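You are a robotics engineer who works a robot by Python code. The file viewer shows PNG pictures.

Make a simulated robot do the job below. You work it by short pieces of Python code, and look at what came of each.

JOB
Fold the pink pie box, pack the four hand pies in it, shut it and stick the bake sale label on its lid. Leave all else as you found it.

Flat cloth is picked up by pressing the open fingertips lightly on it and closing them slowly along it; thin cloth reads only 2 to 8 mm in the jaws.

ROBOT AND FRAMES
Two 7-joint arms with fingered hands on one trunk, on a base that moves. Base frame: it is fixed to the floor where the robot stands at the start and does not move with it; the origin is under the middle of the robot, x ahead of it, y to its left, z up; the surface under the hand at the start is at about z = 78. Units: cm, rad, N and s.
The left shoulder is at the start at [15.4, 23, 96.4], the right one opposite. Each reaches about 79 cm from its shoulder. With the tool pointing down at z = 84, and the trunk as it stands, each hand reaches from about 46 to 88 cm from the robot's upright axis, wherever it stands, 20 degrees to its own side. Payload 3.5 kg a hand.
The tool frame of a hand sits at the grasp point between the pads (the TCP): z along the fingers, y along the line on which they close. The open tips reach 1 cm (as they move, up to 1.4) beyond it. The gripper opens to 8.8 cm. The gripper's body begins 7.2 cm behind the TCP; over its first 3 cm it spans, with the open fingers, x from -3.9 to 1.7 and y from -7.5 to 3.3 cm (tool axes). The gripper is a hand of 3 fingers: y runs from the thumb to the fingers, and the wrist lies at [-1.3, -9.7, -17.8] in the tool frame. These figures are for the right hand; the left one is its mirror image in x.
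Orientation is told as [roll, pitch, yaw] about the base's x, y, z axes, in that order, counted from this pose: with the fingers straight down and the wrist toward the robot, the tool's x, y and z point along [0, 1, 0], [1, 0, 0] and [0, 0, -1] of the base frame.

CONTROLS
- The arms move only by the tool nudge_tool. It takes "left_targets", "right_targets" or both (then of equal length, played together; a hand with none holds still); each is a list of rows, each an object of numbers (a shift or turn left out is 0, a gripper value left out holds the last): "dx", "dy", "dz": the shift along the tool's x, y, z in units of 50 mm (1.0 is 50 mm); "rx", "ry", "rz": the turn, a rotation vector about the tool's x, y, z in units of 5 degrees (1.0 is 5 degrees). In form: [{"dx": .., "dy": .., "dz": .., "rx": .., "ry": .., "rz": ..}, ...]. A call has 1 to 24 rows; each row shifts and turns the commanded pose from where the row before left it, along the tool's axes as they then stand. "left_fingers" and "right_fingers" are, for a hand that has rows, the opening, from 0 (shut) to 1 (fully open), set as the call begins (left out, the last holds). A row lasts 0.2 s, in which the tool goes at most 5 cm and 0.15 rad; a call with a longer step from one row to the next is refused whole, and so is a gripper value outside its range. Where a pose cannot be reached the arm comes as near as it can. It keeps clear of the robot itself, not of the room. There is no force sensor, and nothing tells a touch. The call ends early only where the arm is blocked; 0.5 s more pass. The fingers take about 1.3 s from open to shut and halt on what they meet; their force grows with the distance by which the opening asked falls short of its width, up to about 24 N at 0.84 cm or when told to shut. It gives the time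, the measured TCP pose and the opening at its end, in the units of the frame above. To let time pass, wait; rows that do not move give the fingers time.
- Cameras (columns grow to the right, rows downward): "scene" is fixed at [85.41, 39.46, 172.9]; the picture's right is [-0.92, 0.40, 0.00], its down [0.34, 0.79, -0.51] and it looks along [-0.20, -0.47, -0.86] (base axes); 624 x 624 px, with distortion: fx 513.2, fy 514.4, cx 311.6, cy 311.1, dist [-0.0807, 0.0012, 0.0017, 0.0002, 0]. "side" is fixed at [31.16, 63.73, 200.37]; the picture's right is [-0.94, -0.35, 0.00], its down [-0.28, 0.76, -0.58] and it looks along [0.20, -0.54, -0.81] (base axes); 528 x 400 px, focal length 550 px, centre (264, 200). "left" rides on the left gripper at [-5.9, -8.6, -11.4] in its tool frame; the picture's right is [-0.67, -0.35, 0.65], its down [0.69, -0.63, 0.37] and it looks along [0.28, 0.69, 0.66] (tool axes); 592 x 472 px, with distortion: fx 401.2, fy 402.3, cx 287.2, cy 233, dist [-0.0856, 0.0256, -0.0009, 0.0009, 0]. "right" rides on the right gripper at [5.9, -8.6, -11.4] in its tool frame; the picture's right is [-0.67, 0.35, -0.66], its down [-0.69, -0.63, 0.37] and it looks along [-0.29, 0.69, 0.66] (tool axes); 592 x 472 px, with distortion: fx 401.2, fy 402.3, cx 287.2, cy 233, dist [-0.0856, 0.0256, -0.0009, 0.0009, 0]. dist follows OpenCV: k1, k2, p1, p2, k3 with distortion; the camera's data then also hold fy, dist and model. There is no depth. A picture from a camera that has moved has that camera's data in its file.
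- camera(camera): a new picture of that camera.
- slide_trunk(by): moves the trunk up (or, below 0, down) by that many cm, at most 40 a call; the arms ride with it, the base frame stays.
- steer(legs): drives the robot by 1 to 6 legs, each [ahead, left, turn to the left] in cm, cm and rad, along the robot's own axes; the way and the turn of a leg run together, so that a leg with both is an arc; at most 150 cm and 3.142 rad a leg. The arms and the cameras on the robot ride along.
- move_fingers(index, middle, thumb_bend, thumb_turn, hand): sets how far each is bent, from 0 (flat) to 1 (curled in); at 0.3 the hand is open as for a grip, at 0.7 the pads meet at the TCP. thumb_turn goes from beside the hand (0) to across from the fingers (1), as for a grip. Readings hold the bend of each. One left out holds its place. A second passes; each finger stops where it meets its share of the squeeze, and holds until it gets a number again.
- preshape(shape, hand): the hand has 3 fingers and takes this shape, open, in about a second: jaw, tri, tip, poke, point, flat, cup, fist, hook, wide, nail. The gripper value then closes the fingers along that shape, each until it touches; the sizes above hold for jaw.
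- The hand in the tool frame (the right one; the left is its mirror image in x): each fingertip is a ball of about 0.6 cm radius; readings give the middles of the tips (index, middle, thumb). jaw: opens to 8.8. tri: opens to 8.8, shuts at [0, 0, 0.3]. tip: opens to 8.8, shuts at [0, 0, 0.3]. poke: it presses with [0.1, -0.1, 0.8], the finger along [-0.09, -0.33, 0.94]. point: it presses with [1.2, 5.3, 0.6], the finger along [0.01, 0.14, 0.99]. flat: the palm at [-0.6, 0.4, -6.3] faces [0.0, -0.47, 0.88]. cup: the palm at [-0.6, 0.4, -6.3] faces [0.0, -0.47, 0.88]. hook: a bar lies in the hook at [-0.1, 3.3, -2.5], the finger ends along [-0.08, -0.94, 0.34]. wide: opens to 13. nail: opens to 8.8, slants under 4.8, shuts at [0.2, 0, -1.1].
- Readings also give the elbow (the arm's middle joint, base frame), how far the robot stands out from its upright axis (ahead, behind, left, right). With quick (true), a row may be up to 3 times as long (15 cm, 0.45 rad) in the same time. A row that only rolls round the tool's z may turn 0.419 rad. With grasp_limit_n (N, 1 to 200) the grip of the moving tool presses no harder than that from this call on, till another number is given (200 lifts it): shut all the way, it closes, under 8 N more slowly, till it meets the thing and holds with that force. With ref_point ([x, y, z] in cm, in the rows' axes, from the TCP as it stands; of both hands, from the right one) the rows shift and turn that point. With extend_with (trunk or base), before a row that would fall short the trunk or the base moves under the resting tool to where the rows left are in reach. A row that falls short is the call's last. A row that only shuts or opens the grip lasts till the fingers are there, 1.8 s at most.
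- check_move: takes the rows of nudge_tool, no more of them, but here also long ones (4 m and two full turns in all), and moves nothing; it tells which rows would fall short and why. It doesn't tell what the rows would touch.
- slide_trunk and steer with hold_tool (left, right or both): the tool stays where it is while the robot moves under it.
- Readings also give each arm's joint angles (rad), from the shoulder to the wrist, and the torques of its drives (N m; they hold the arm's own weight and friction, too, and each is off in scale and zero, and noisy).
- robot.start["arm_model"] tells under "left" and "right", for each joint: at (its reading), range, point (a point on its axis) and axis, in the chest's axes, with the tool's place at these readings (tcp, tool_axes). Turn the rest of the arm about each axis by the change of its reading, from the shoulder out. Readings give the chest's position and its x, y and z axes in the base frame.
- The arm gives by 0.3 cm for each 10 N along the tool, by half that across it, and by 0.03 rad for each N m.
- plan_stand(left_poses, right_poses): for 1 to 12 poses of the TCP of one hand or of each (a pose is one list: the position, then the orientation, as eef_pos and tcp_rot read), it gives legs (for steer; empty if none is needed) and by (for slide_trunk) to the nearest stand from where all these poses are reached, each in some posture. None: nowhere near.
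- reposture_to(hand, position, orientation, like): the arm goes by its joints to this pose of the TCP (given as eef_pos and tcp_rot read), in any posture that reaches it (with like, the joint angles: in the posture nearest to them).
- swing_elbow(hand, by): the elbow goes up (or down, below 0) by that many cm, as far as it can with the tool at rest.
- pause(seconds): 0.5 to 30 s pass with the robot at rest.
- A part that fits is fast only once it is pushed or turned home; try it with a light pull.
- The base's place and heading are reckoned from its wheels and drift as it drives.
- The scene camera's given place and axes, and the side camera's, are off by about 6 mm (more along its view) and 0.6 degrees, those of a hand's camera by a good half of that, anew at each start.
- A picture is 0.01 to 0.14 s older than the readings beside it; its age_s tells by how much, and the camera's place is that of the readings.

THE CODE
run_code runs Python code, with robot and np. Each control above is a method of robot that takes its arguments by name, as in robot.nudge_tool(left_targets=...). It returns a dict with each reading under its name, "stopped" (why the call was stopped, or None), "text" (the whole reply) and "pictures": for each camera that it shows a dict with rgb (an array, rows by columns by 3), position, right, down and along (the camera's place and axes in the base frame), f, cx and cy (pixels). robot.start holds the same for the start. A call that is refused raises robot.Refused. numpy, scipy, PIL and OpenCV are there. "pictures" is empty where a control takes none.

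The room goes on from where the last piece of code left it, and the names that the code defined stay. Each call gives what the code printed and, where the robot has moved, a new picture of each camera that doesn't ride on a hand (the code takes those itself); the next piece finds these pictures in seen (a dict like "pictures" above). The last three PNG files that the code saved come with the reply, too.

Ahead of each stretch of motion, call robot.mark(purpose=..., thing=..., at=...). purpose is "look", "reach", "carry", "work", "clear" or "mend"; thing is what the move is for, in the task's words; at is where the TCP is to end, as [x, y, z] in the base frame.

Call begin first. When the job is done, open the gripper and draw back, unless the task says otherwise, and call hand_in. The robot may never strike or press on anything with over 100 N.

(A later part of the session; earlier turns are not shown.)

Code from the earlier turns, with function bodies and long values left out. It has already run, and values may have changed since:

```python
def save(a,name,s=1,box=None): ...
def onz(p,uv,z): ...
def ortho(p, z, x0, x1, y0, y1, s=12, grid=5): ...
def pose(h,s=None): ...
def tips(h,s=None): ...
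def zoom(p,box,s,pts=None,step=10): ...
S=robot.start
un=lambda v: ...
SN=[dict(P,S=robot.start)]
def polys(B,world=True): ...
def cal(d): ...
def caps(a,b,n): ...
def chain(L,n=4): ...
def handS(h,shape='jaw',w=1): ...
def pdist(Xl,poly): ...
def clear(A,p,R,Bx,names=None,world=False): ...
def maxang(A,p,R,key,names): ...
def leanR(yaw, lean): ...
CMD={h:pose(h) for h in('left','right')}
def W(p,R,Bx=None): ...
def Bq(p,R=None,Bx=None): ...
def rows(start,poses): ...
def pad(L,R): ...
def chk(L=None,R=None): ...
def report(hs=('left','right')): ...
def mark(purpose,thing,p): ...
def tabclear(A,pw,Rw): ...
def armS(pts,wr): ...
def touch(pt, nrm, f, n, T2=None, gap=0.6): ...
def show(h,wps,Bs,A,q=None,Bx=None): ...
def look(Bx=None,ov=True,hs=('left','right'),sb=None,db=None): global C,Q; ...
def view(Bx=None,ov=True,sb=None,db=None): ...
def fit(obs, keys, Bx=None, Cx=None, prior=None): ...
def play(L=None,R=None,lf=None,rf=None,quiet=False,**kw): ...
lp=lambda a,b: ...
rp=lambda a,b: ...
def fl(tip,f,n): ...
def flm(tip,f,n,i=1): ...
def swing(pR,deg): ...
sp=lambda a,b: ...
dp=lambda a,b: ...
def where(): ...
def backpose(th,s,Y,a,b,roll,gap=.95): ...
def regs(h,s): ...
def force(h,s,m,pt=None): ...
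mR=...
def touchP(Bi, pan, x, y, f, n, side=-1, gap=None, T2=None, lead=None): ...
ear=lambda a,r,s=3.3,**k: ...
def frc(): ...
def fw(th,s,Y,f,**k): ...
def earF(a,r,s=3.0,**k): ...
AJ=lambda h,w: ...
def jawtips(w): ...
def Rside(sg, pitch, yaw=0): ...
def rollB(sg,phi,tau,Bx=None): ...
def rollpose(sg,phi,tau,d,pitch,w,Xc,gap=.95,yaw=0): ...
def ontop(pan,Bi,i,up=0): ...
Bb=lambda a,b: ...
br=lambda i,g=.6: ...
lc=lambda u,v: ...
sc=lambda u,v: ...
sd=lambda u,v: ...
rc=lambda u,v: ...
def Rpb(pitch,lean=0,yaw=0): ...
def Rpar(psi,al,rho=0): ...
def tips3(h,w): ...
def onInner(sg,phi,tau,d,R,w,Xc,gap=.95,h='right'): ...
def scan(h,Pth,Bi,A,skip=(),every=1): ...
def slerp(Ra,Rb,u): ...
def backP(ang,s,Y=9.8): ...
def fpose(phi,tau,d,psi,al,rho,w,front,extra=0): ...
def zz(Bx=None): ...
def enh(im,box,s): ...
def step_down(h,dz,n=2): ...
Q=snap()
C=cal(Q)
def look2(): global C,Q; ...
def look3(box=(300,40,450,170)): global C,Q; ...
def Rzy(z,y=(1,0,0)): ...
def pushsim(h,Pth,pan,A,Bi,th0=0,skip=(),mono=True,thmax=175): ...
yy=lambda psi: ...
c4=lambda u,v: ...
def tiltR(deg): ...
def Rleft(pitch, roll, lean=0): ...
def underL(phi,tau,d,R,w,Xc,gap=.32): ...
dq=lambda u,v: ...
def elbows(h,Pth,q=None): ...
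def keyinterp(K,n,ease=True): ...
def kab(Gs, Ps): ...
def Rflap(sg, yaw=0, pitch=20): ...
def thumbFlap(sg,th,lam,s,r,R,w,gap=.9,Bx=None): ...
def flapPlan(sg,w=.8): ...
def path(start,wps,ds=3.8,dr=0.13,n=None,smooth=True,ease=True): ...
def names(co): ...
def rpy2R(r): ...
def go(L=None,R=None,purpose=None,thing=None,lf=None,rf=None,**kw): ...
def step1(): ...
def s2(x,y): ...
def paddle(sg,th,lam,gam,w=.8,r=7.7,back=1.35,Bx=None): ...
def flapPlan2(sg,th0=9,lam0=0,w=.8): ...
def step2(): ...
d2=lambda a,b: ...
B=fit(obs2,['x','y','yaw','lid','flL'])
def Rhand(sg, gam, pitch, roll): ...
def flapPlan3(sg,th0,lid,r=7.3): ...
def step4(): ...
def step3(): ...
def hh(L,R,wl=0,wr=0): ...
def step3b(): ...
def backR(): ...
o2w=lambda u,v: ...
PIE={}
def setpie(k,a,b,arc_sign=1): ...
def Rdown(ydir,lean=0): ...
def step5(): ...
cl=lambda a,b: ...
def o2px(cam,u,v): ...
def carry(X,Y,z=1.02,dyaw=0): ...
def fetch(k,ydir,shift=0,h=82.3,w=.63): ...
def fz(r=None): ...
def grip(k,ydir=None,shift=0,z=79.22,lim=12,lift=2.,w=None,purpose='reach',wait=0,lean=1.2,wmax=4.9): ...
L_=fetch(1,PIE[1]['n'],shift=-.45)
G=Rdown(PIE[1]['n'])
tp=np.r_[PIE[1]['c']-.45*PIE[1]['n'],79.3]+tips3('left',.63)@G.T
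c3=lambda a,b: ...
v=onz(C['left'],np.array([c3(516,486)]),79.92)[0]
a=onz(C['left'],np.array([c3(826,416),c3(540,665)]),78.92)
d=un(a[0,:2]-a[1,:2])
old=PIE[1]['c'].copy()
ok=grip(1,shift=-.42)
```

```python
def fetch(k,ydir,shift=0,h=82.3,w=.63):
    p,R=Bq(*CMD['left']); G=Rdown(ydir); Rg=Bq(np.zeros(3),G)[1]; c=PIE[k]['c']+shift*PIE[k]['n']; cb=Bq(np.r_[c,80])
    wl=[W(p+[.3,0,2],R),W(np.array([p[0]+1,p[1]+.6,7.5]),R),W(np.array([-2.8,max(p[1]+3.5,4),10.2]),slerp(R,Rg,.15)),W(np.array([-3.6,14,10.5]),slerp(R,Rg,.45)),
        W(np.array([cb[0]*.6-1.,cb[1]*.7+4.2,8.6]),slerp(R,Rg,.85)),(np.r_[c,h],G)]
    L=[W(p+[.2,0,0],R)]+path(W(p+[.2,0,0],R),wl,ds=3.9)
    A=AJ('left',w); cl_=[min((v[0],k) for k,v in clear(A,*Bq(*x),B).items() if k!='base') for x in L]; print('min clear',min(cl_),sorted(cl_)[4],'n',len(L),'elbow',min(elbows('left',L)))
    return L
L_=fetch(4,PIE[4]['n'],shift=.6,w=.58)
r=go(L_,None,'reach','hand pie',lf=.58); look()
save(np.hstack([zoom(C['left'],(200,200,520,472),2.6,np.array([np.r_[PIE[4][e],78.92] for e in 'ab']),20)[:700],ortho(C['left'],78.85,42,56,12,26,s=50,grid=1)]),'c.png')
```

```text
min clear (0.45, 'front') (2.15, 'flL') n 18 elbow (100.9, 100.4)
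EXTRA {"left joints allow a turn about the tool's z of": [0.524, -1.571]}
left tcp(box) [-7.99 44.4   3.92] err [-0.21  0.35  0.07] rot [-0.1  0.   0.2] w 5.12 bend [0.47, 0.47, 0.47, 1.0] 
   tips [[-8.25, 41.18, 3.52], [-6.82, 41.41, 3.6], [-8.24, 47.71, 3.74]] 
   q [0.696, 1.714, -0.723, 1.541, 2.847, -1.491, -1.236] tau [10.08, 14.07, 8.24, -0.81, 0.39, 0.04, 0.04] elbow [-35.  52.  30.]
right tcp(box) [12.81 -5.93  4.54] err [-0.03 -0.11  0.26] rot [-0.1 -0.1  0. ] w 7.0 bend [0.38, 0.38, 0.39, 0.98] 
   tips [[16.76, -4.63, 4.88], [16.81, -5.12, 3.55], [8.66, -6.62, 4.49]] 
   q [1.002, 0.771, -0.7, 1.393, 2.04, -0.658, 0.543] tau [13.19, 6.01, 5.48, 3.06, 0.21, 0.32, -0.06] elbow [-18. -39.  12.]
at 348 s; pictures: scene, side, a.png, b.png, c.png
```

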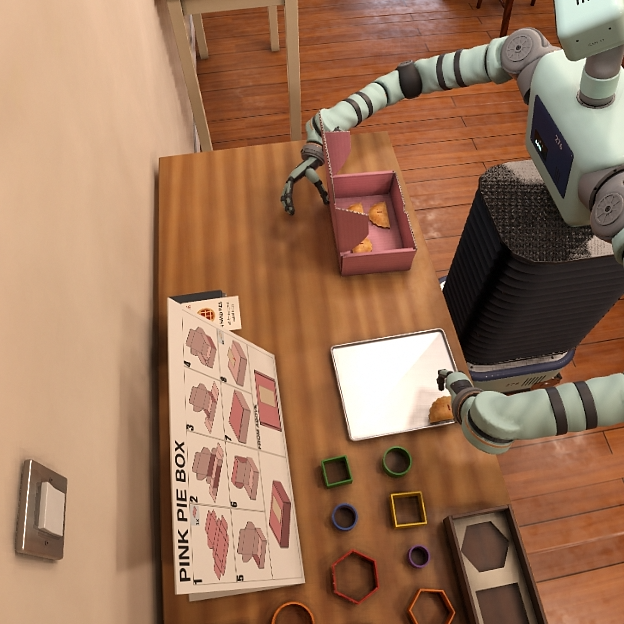

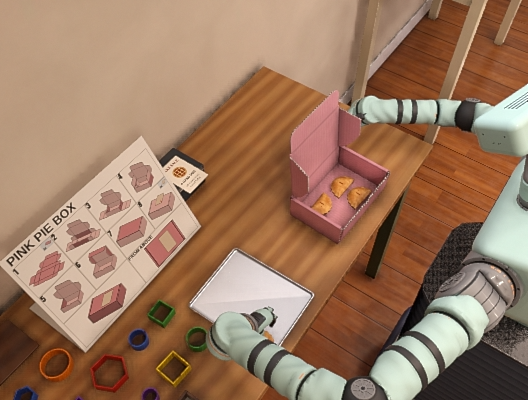

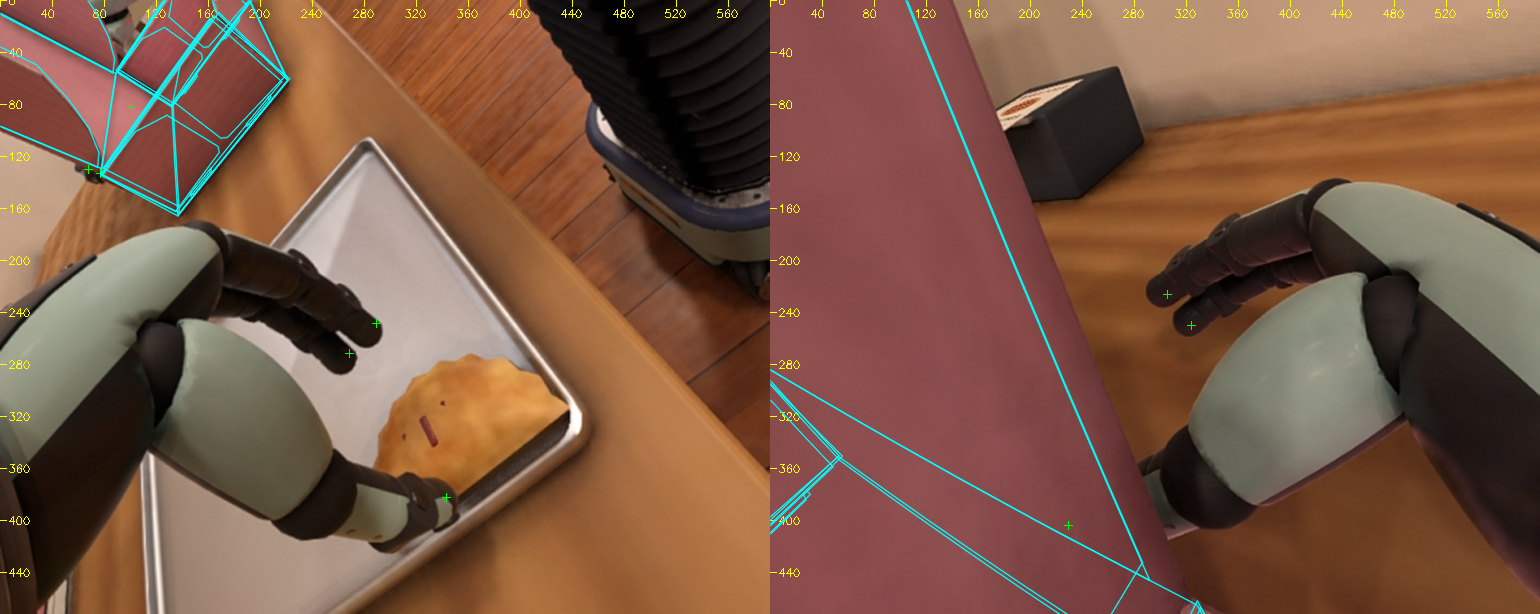

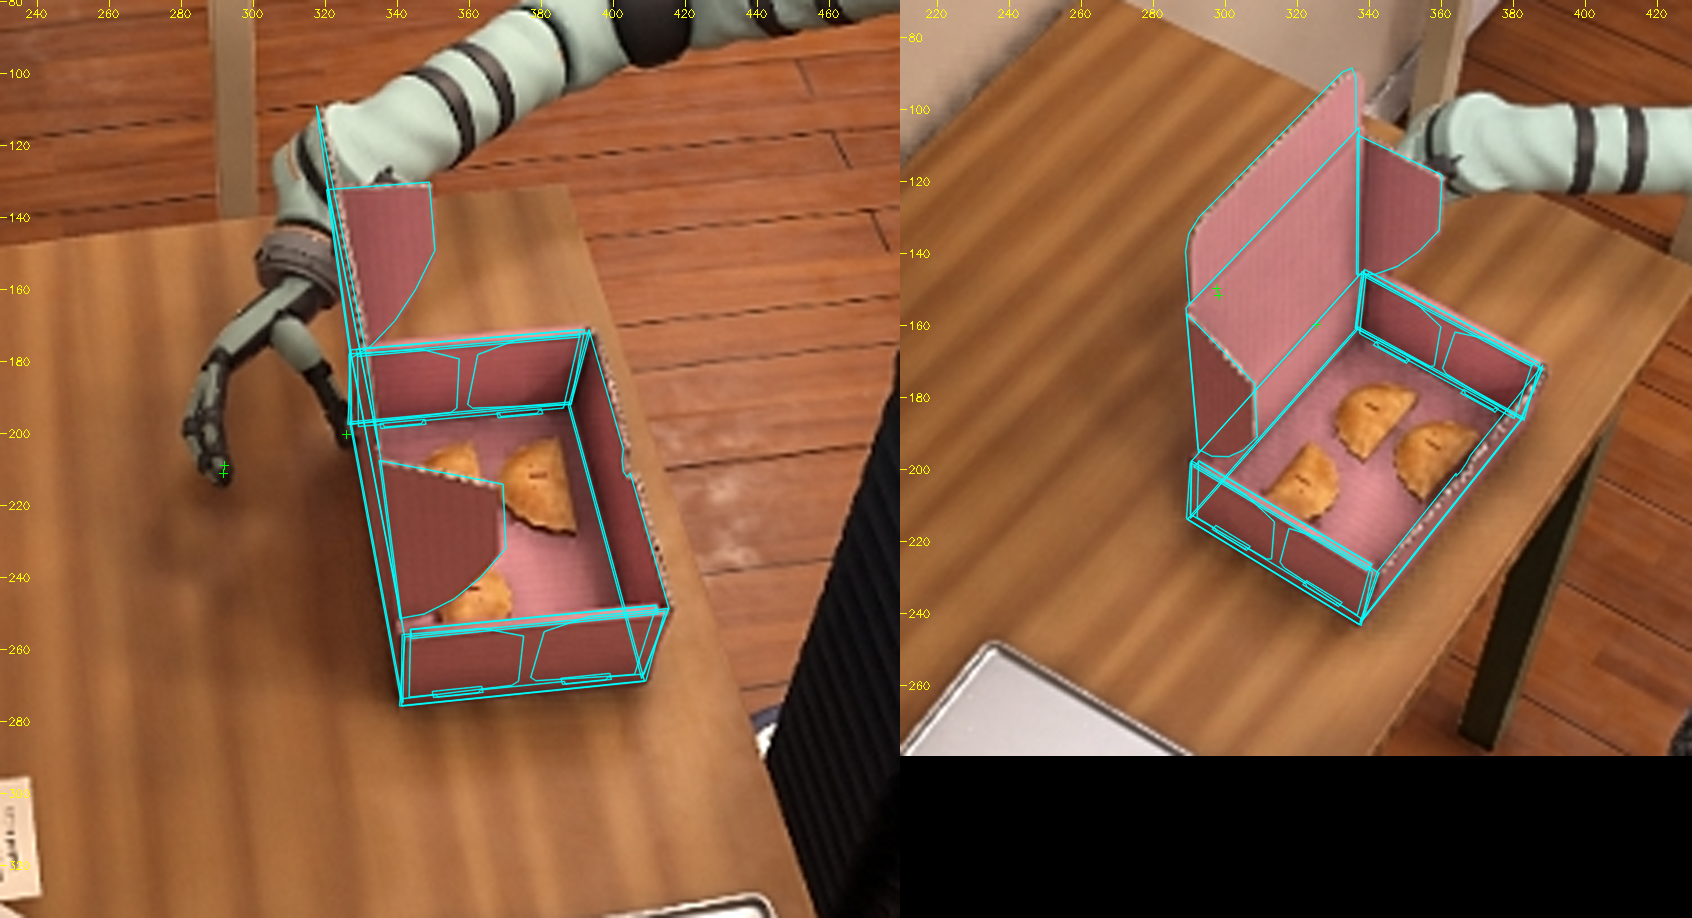

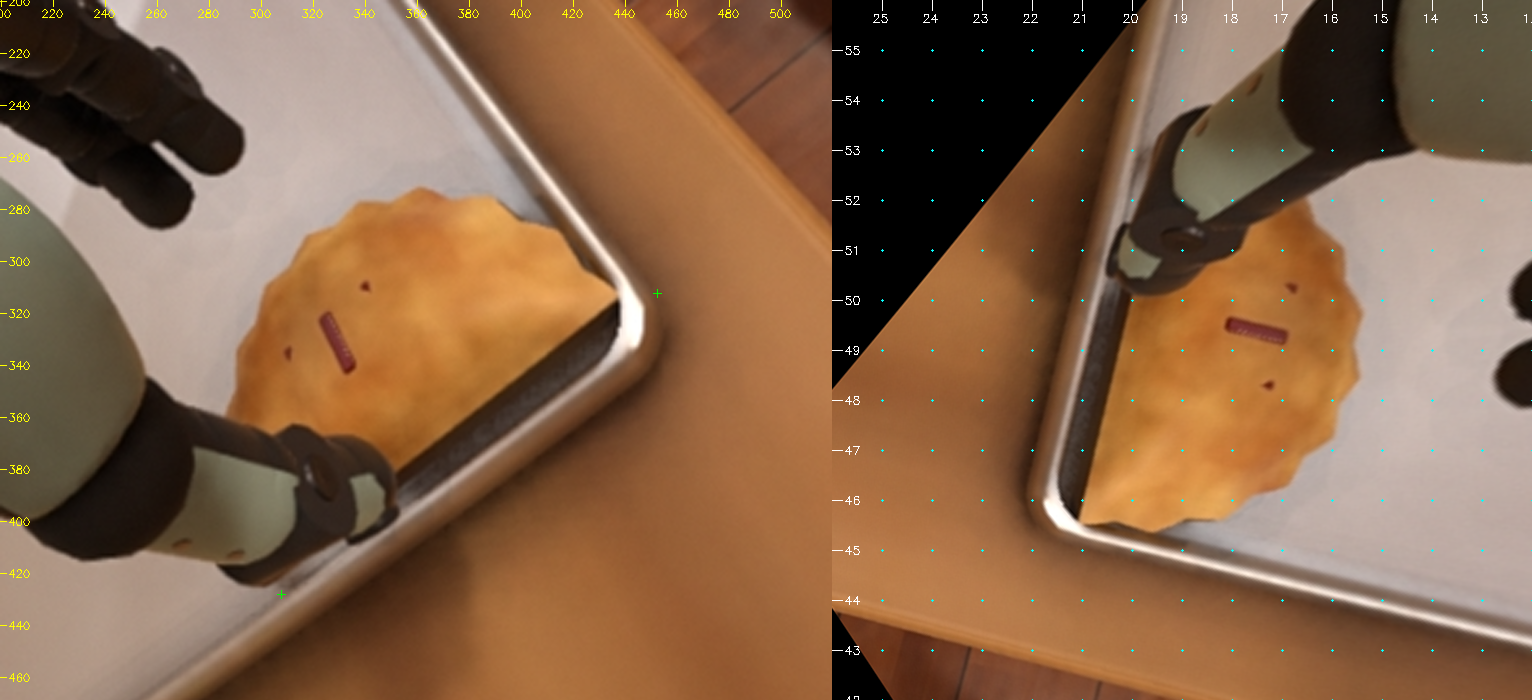

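```python
import inspect
print(PIE); print(CMD['left'],pose('left')); print(B)
look(B)
```

```text
{3: {'a': array([48.86967119, 15.02544596]), 'b': array([46.10648061,  7.2769189 ]), 'n': array([ 0.94190123, -0.33588998]), 'c': array([49.5602586 , 10.41222447])}, 2: {'a': array([57.85156126,  6.77191448]), 'b': array([64.75300579, 11.29215378]), 'n': array([-0.54790779,  0.83653873]), 'c': array([60.02056677, 10.85232694])}, 1: {'a': array([65.17809762,  3.13952807]), 'b': array([57.1790021 ,  5.15867909]), 'n': array([-0.24474558, -0.96958734]), 'c': array([60.59164774,  2.05844473])}, 4: {'a': array([53.08333333, 19.83333333]), 'b': array([45.16666667, 21.54166667]), 'n': array([-0.21093426, -0.97750025]), 'c': array([48.66094462, 18.53699945])}}
(array([48.53438406, 17.9504993 , 82.3       ]), array([[ 0.97750025, -0.21093426,  0.        ],
       [-0.21093426, -0.97750025,  0.        ],
       [ 0.        ,  0.        , -1.        ]])) (array([48.43, 18.35, 82.37]), array([[ 0.9781957 , -0.20768059, -0.00139356],
       [-0.20768285, -0.97819465, -0.00174871],
       [-0.001     ,  0.002     , -0.9999975 ]]))
{'x': 43.4, 'y': -26.48, 'z': 78.45, 'yaw': -16.6, 'back': 88, 'lid': -5, 'eBR': 90, 'front': 86, 'eFR': 90, 'oR': 91.01286487791208, 'sR': 88, 'iR': 92, 'eBL': 90, 'eFL': 90, 'oL': 90, 'sL': 88, 'iL': 92, 'flL': 79, 'flR': 76}
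at 348 s; pictures: a.png, b.png
```

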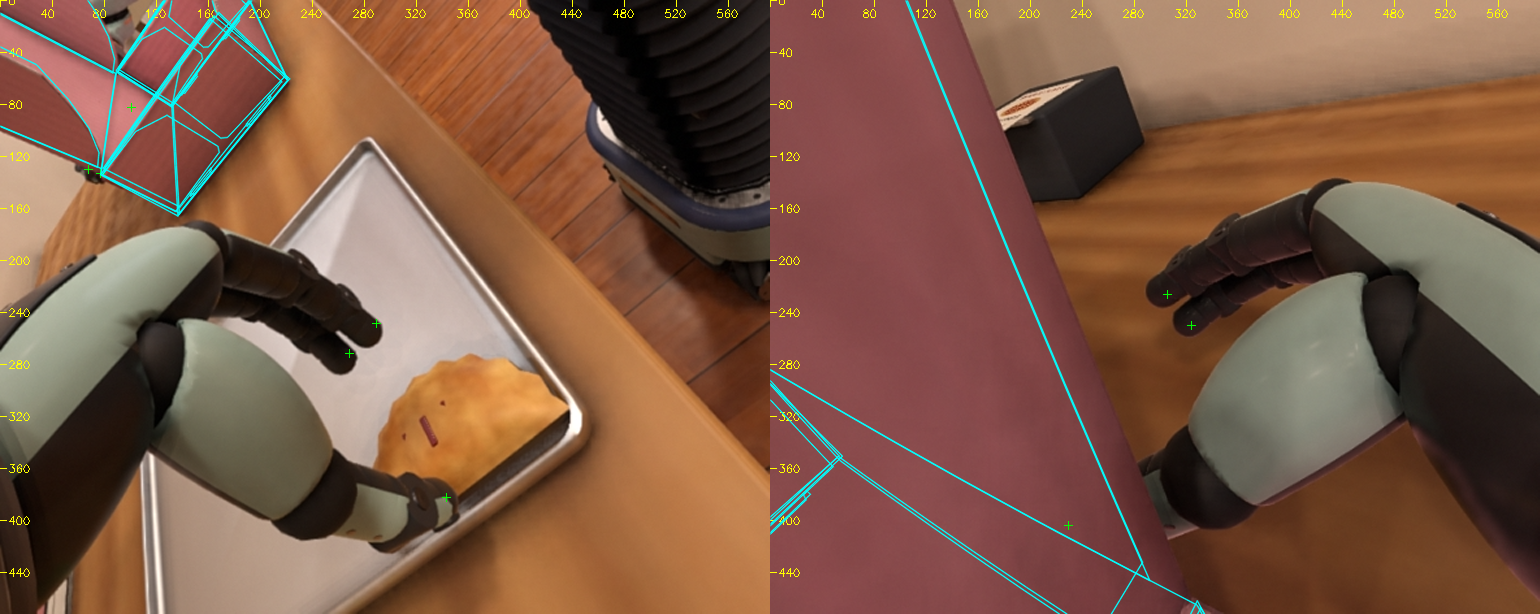

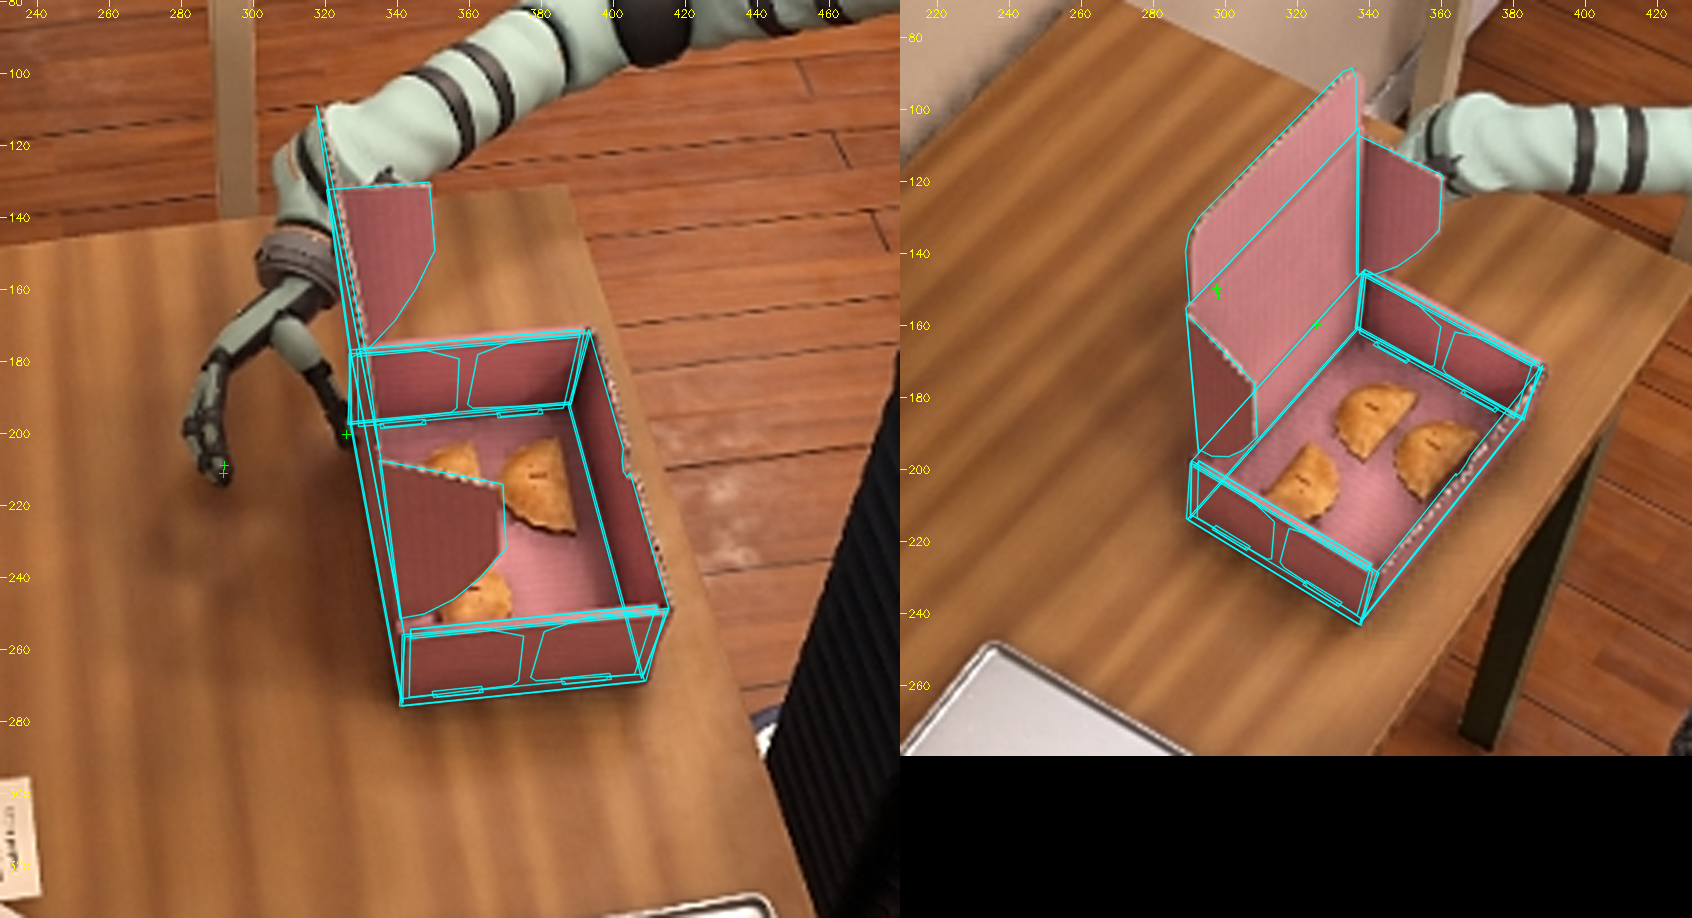

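```python
PIE[4]['c']=np.array([48.95,18.1]); n=PIE[4]['n']; c=PIE[4]['c']
G=Rdown(n,1.2); f0=fz(); err=(pose('left')[0]-CMD['left'][0])[:2]*.7
a=(np.r_[c+.7*n-err,79.72],G); b=(np.r_[c+1.15*n-err,79.42],G); d=(np.r_[c+1.6*n-err,79.22],G)
mark('reach','hand pie',d[0])
r=go(path(CMD['left'],[a],ds=1.4)+[b,d,d],None,quiet=True,lf=.66)
print('down',pose('left')[0],tips('left').round(2).tolist(),S['left_width'],round(f0-fz(),1))
look(B)
```

```text
EXTRA {"left joints allow a turn about the tool's z of": [0.873, -1.047]}
down [48.73 16.53 79.81] [[47.54, 13.23, 79.33], [48.89, 12.95, 79.42], [49.57, 20.58, 79.64]] 6.24 17.4
at 350 s; pictures: scene, side, a.png, b.png
```

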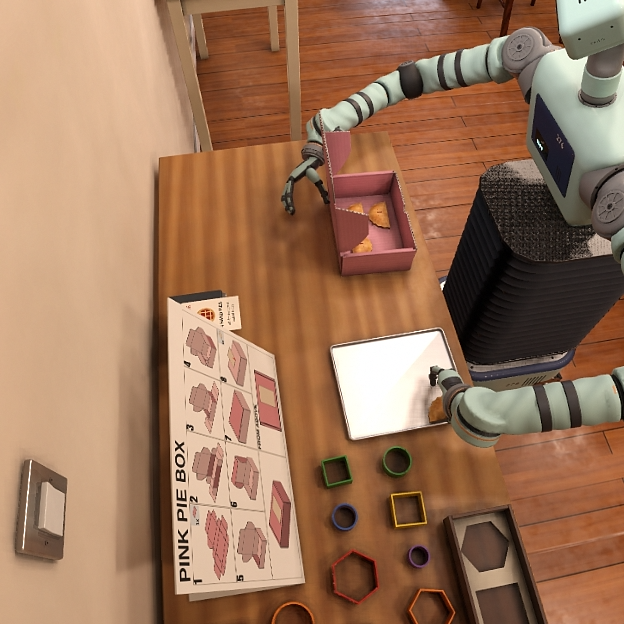

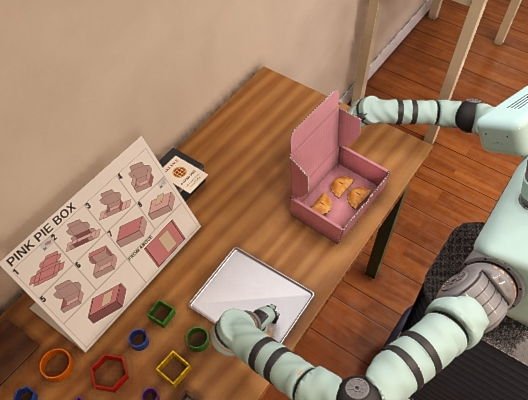

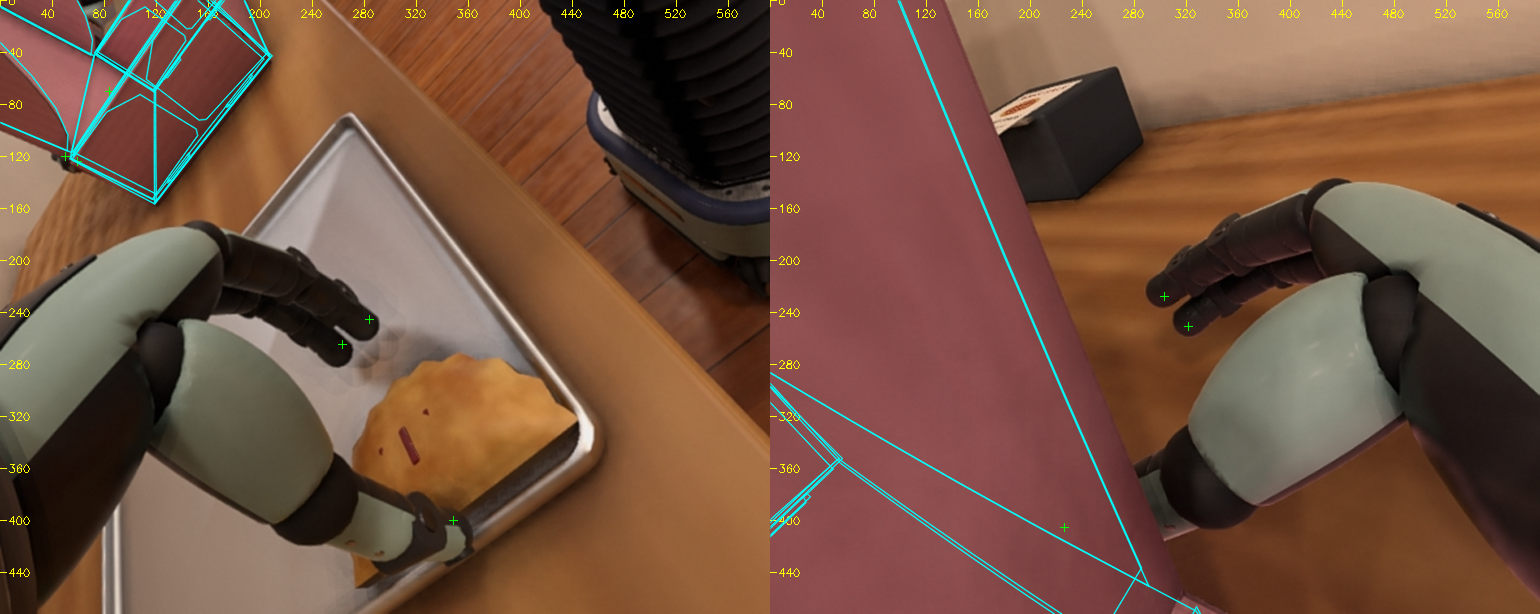

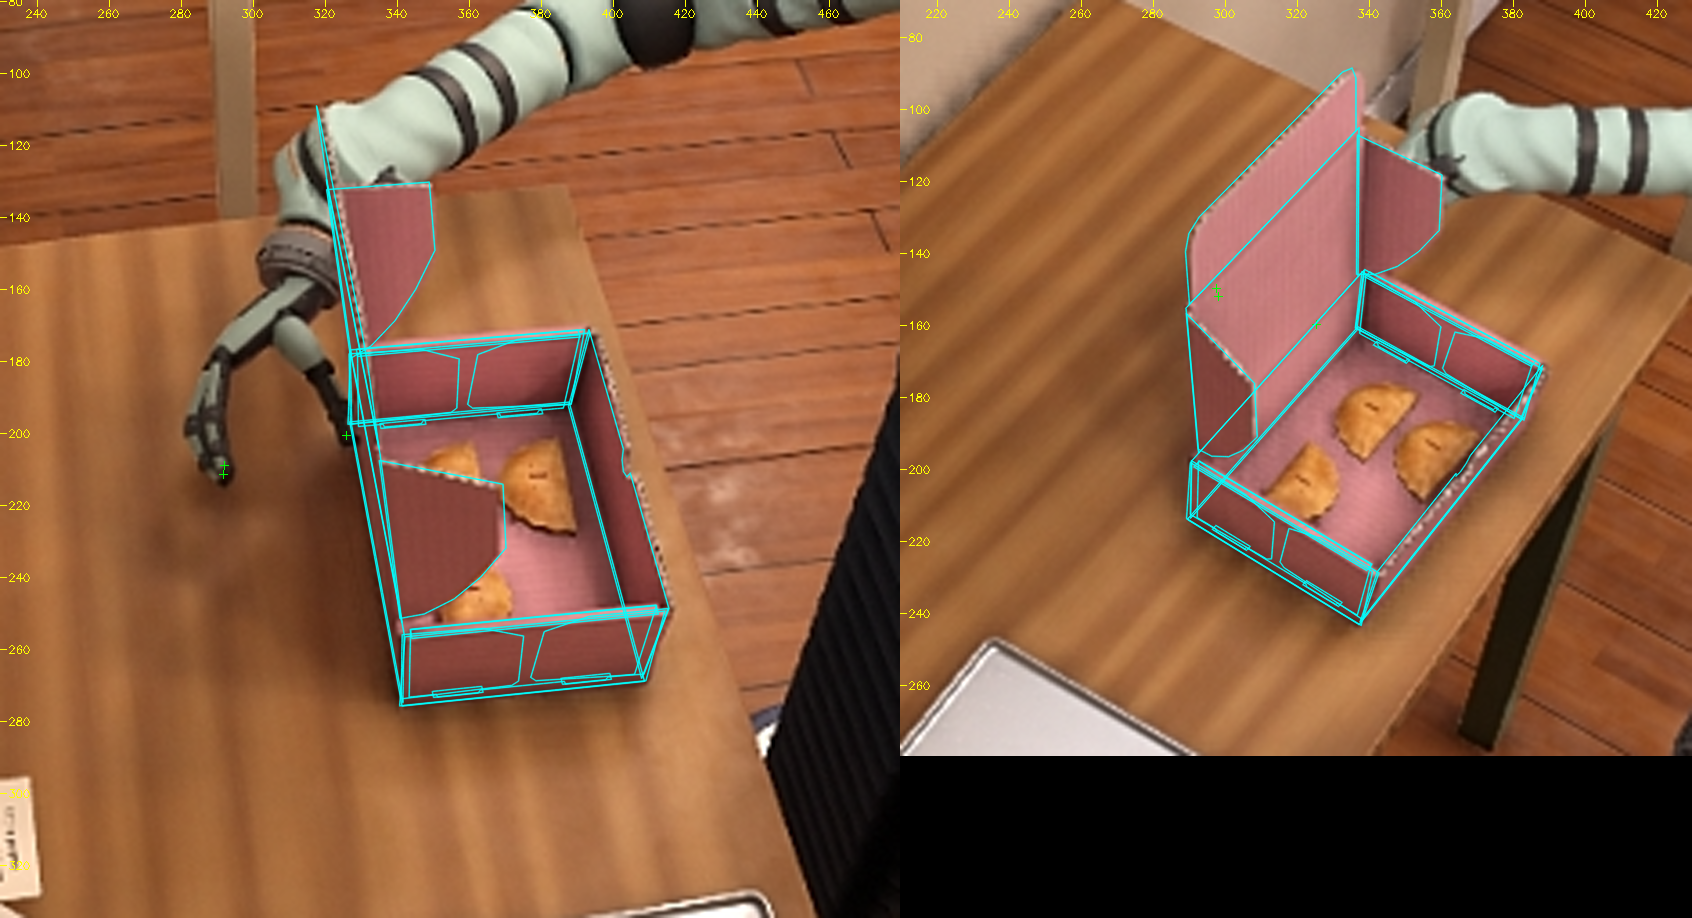

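```python
p=CMD['left'][0]
mark('reach','hand pie',np.r_[p[:2]+.2*n,79.7])
r=play([(np.r_[p[:2],79.72],G),(np.r_[p[:2]+.2*n,79.72],G)],None,quiet=True)
print('down',pose('left')[0],tips('left').round(2).tolist(),S['left_width'],round(f0-fz(),1))
look(B)
```

```text
EXTRA {"left joints allow a turn about the tool's z of": [0.698, -1.047]}
down [48.59 16.39 79.85] [[47.4, 13.08, 79.42], [48.75, 12.81, 79.51], [49.17, 19.33, 79.62]] 5.34 7.2
at 351 s; pictures: scene, side, a.png, b.png
```

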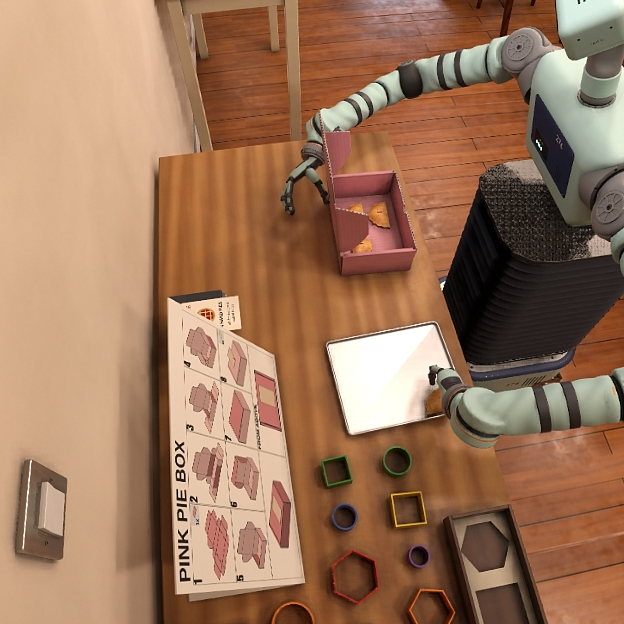

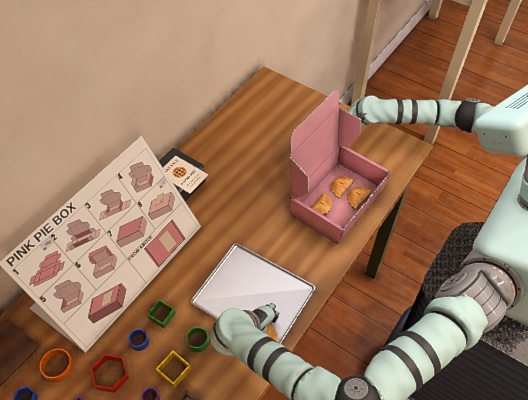

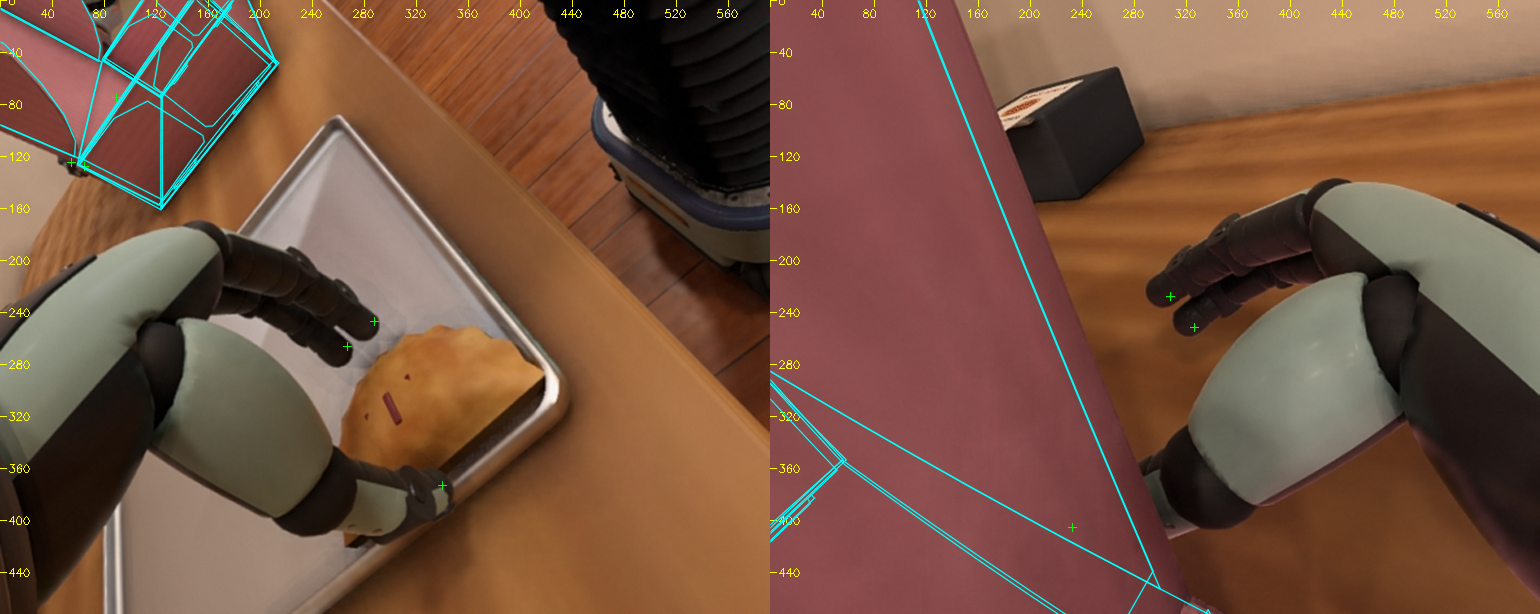

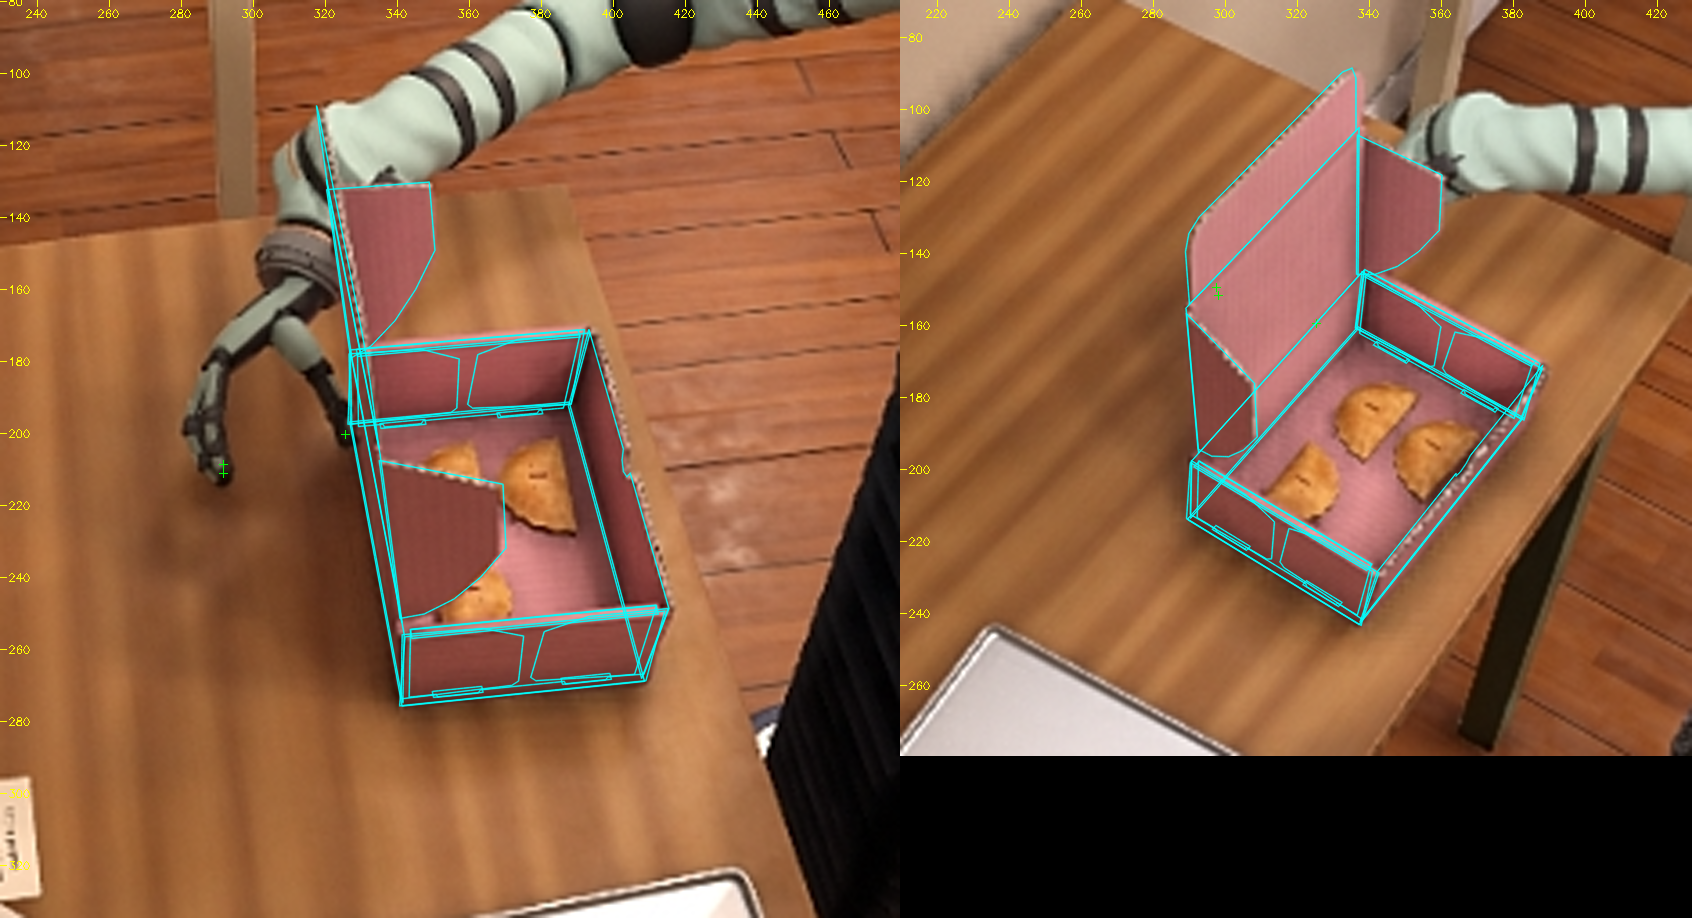

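```python
from PIL import Image
im=Q['left']['rgb']; Image.fromarray(im[230:450,230:470]).resize((1440,1320),Image.BICUBIC).save('a.png')
```

```text
at 351 s; pictures: a.png
```

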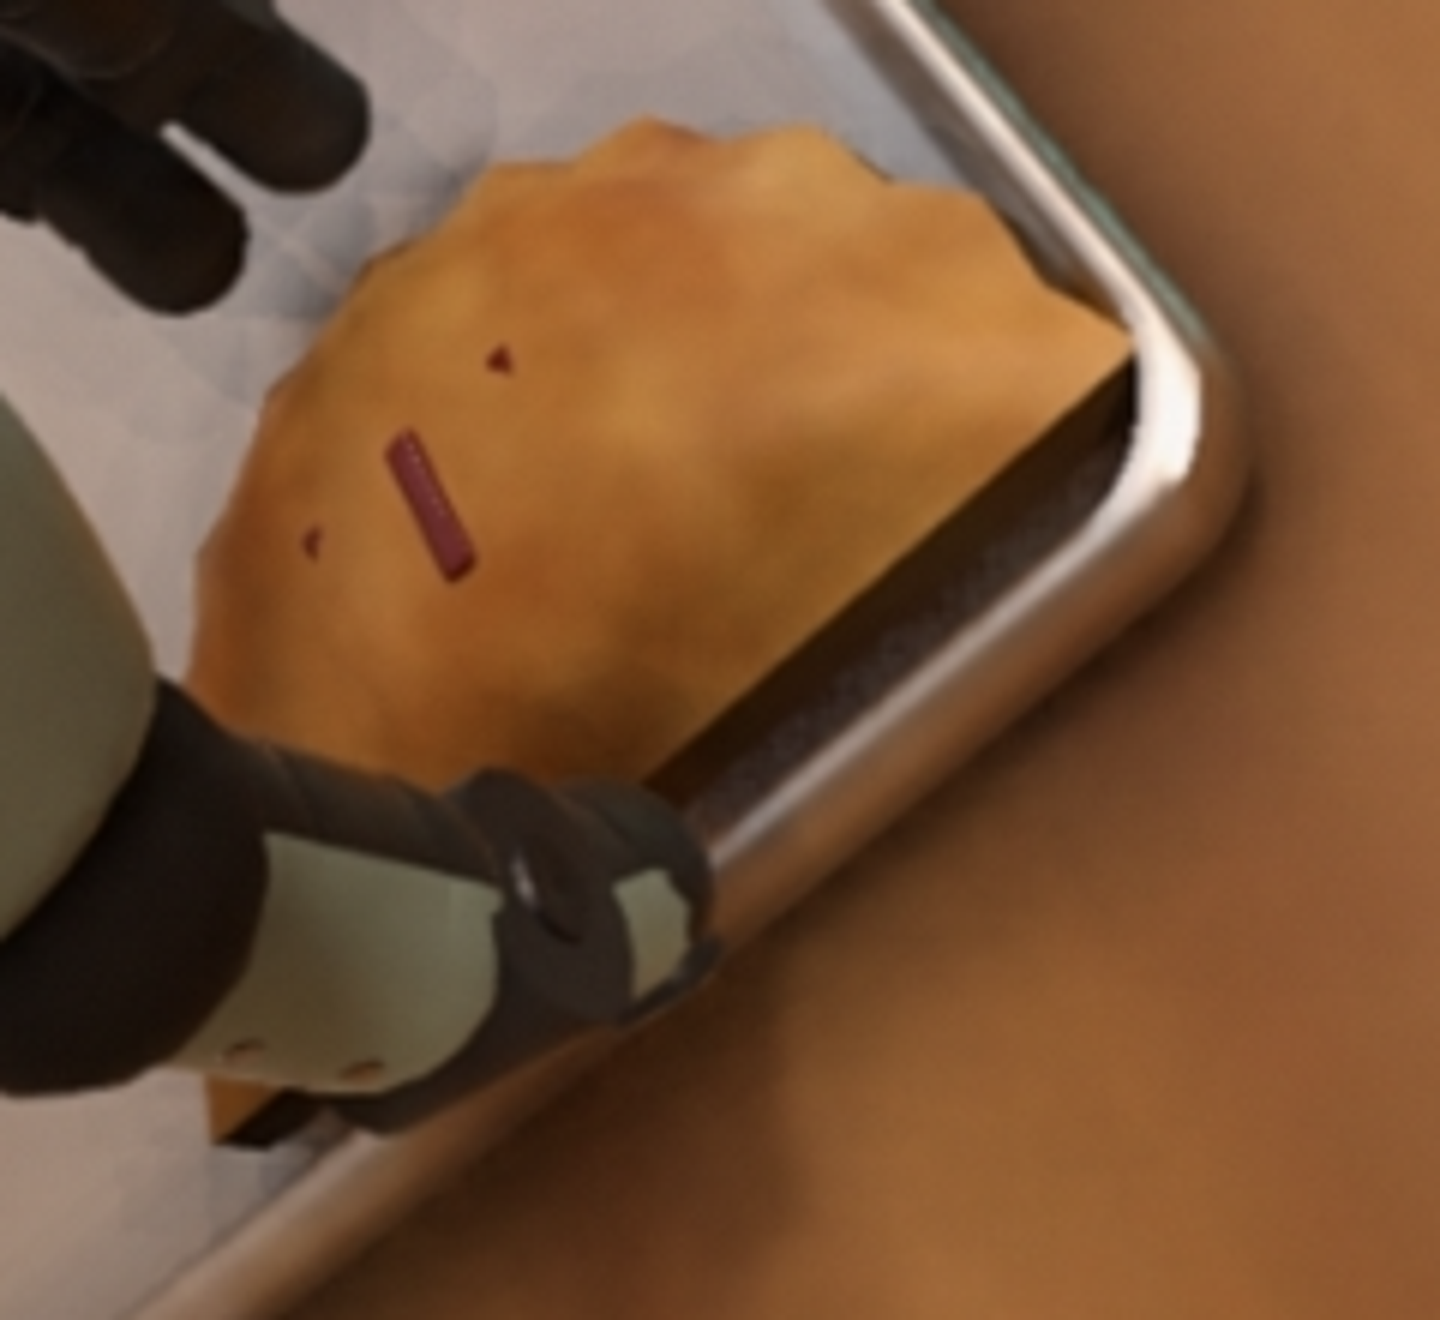

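```python
p=CMD['left'][0].copy(); xy=p[:2]
mark('reach','hand pie',np.r_[xy+1.4*n,79.25])
L=[(np.r_[xy,79.97],G),(np.r_[xy+.15*n,79.97],G),(np.r_[xy+1.0*n,79.95],G),(np.r_[xy+1.8*n,79.85],G),(np.r_[xy+1.8*n,79.8],G),(np.r_[xy+1.45*n,79.6],G),(np.r_[xy+1.4*n,79.25],G)]
r=go(L,None,quiet=True)
print('down',pose('left')[0],tips('left').round(2).tolist(),S['left_width'],round(f0-fz(),1))
look(B)
```

```text
EXTRA {"left joints allow a turn about the tool's z of": [3.316, -0.873]}
down [48.38 14.89 79.8 ] [[47.18, 11.58, 79.35], [48.53, 11.31, 79.44], [49.11, 18.3, 79.58]] 5.81 14.8
at 352 s; pictures: scene, side, a.png, b.png
```

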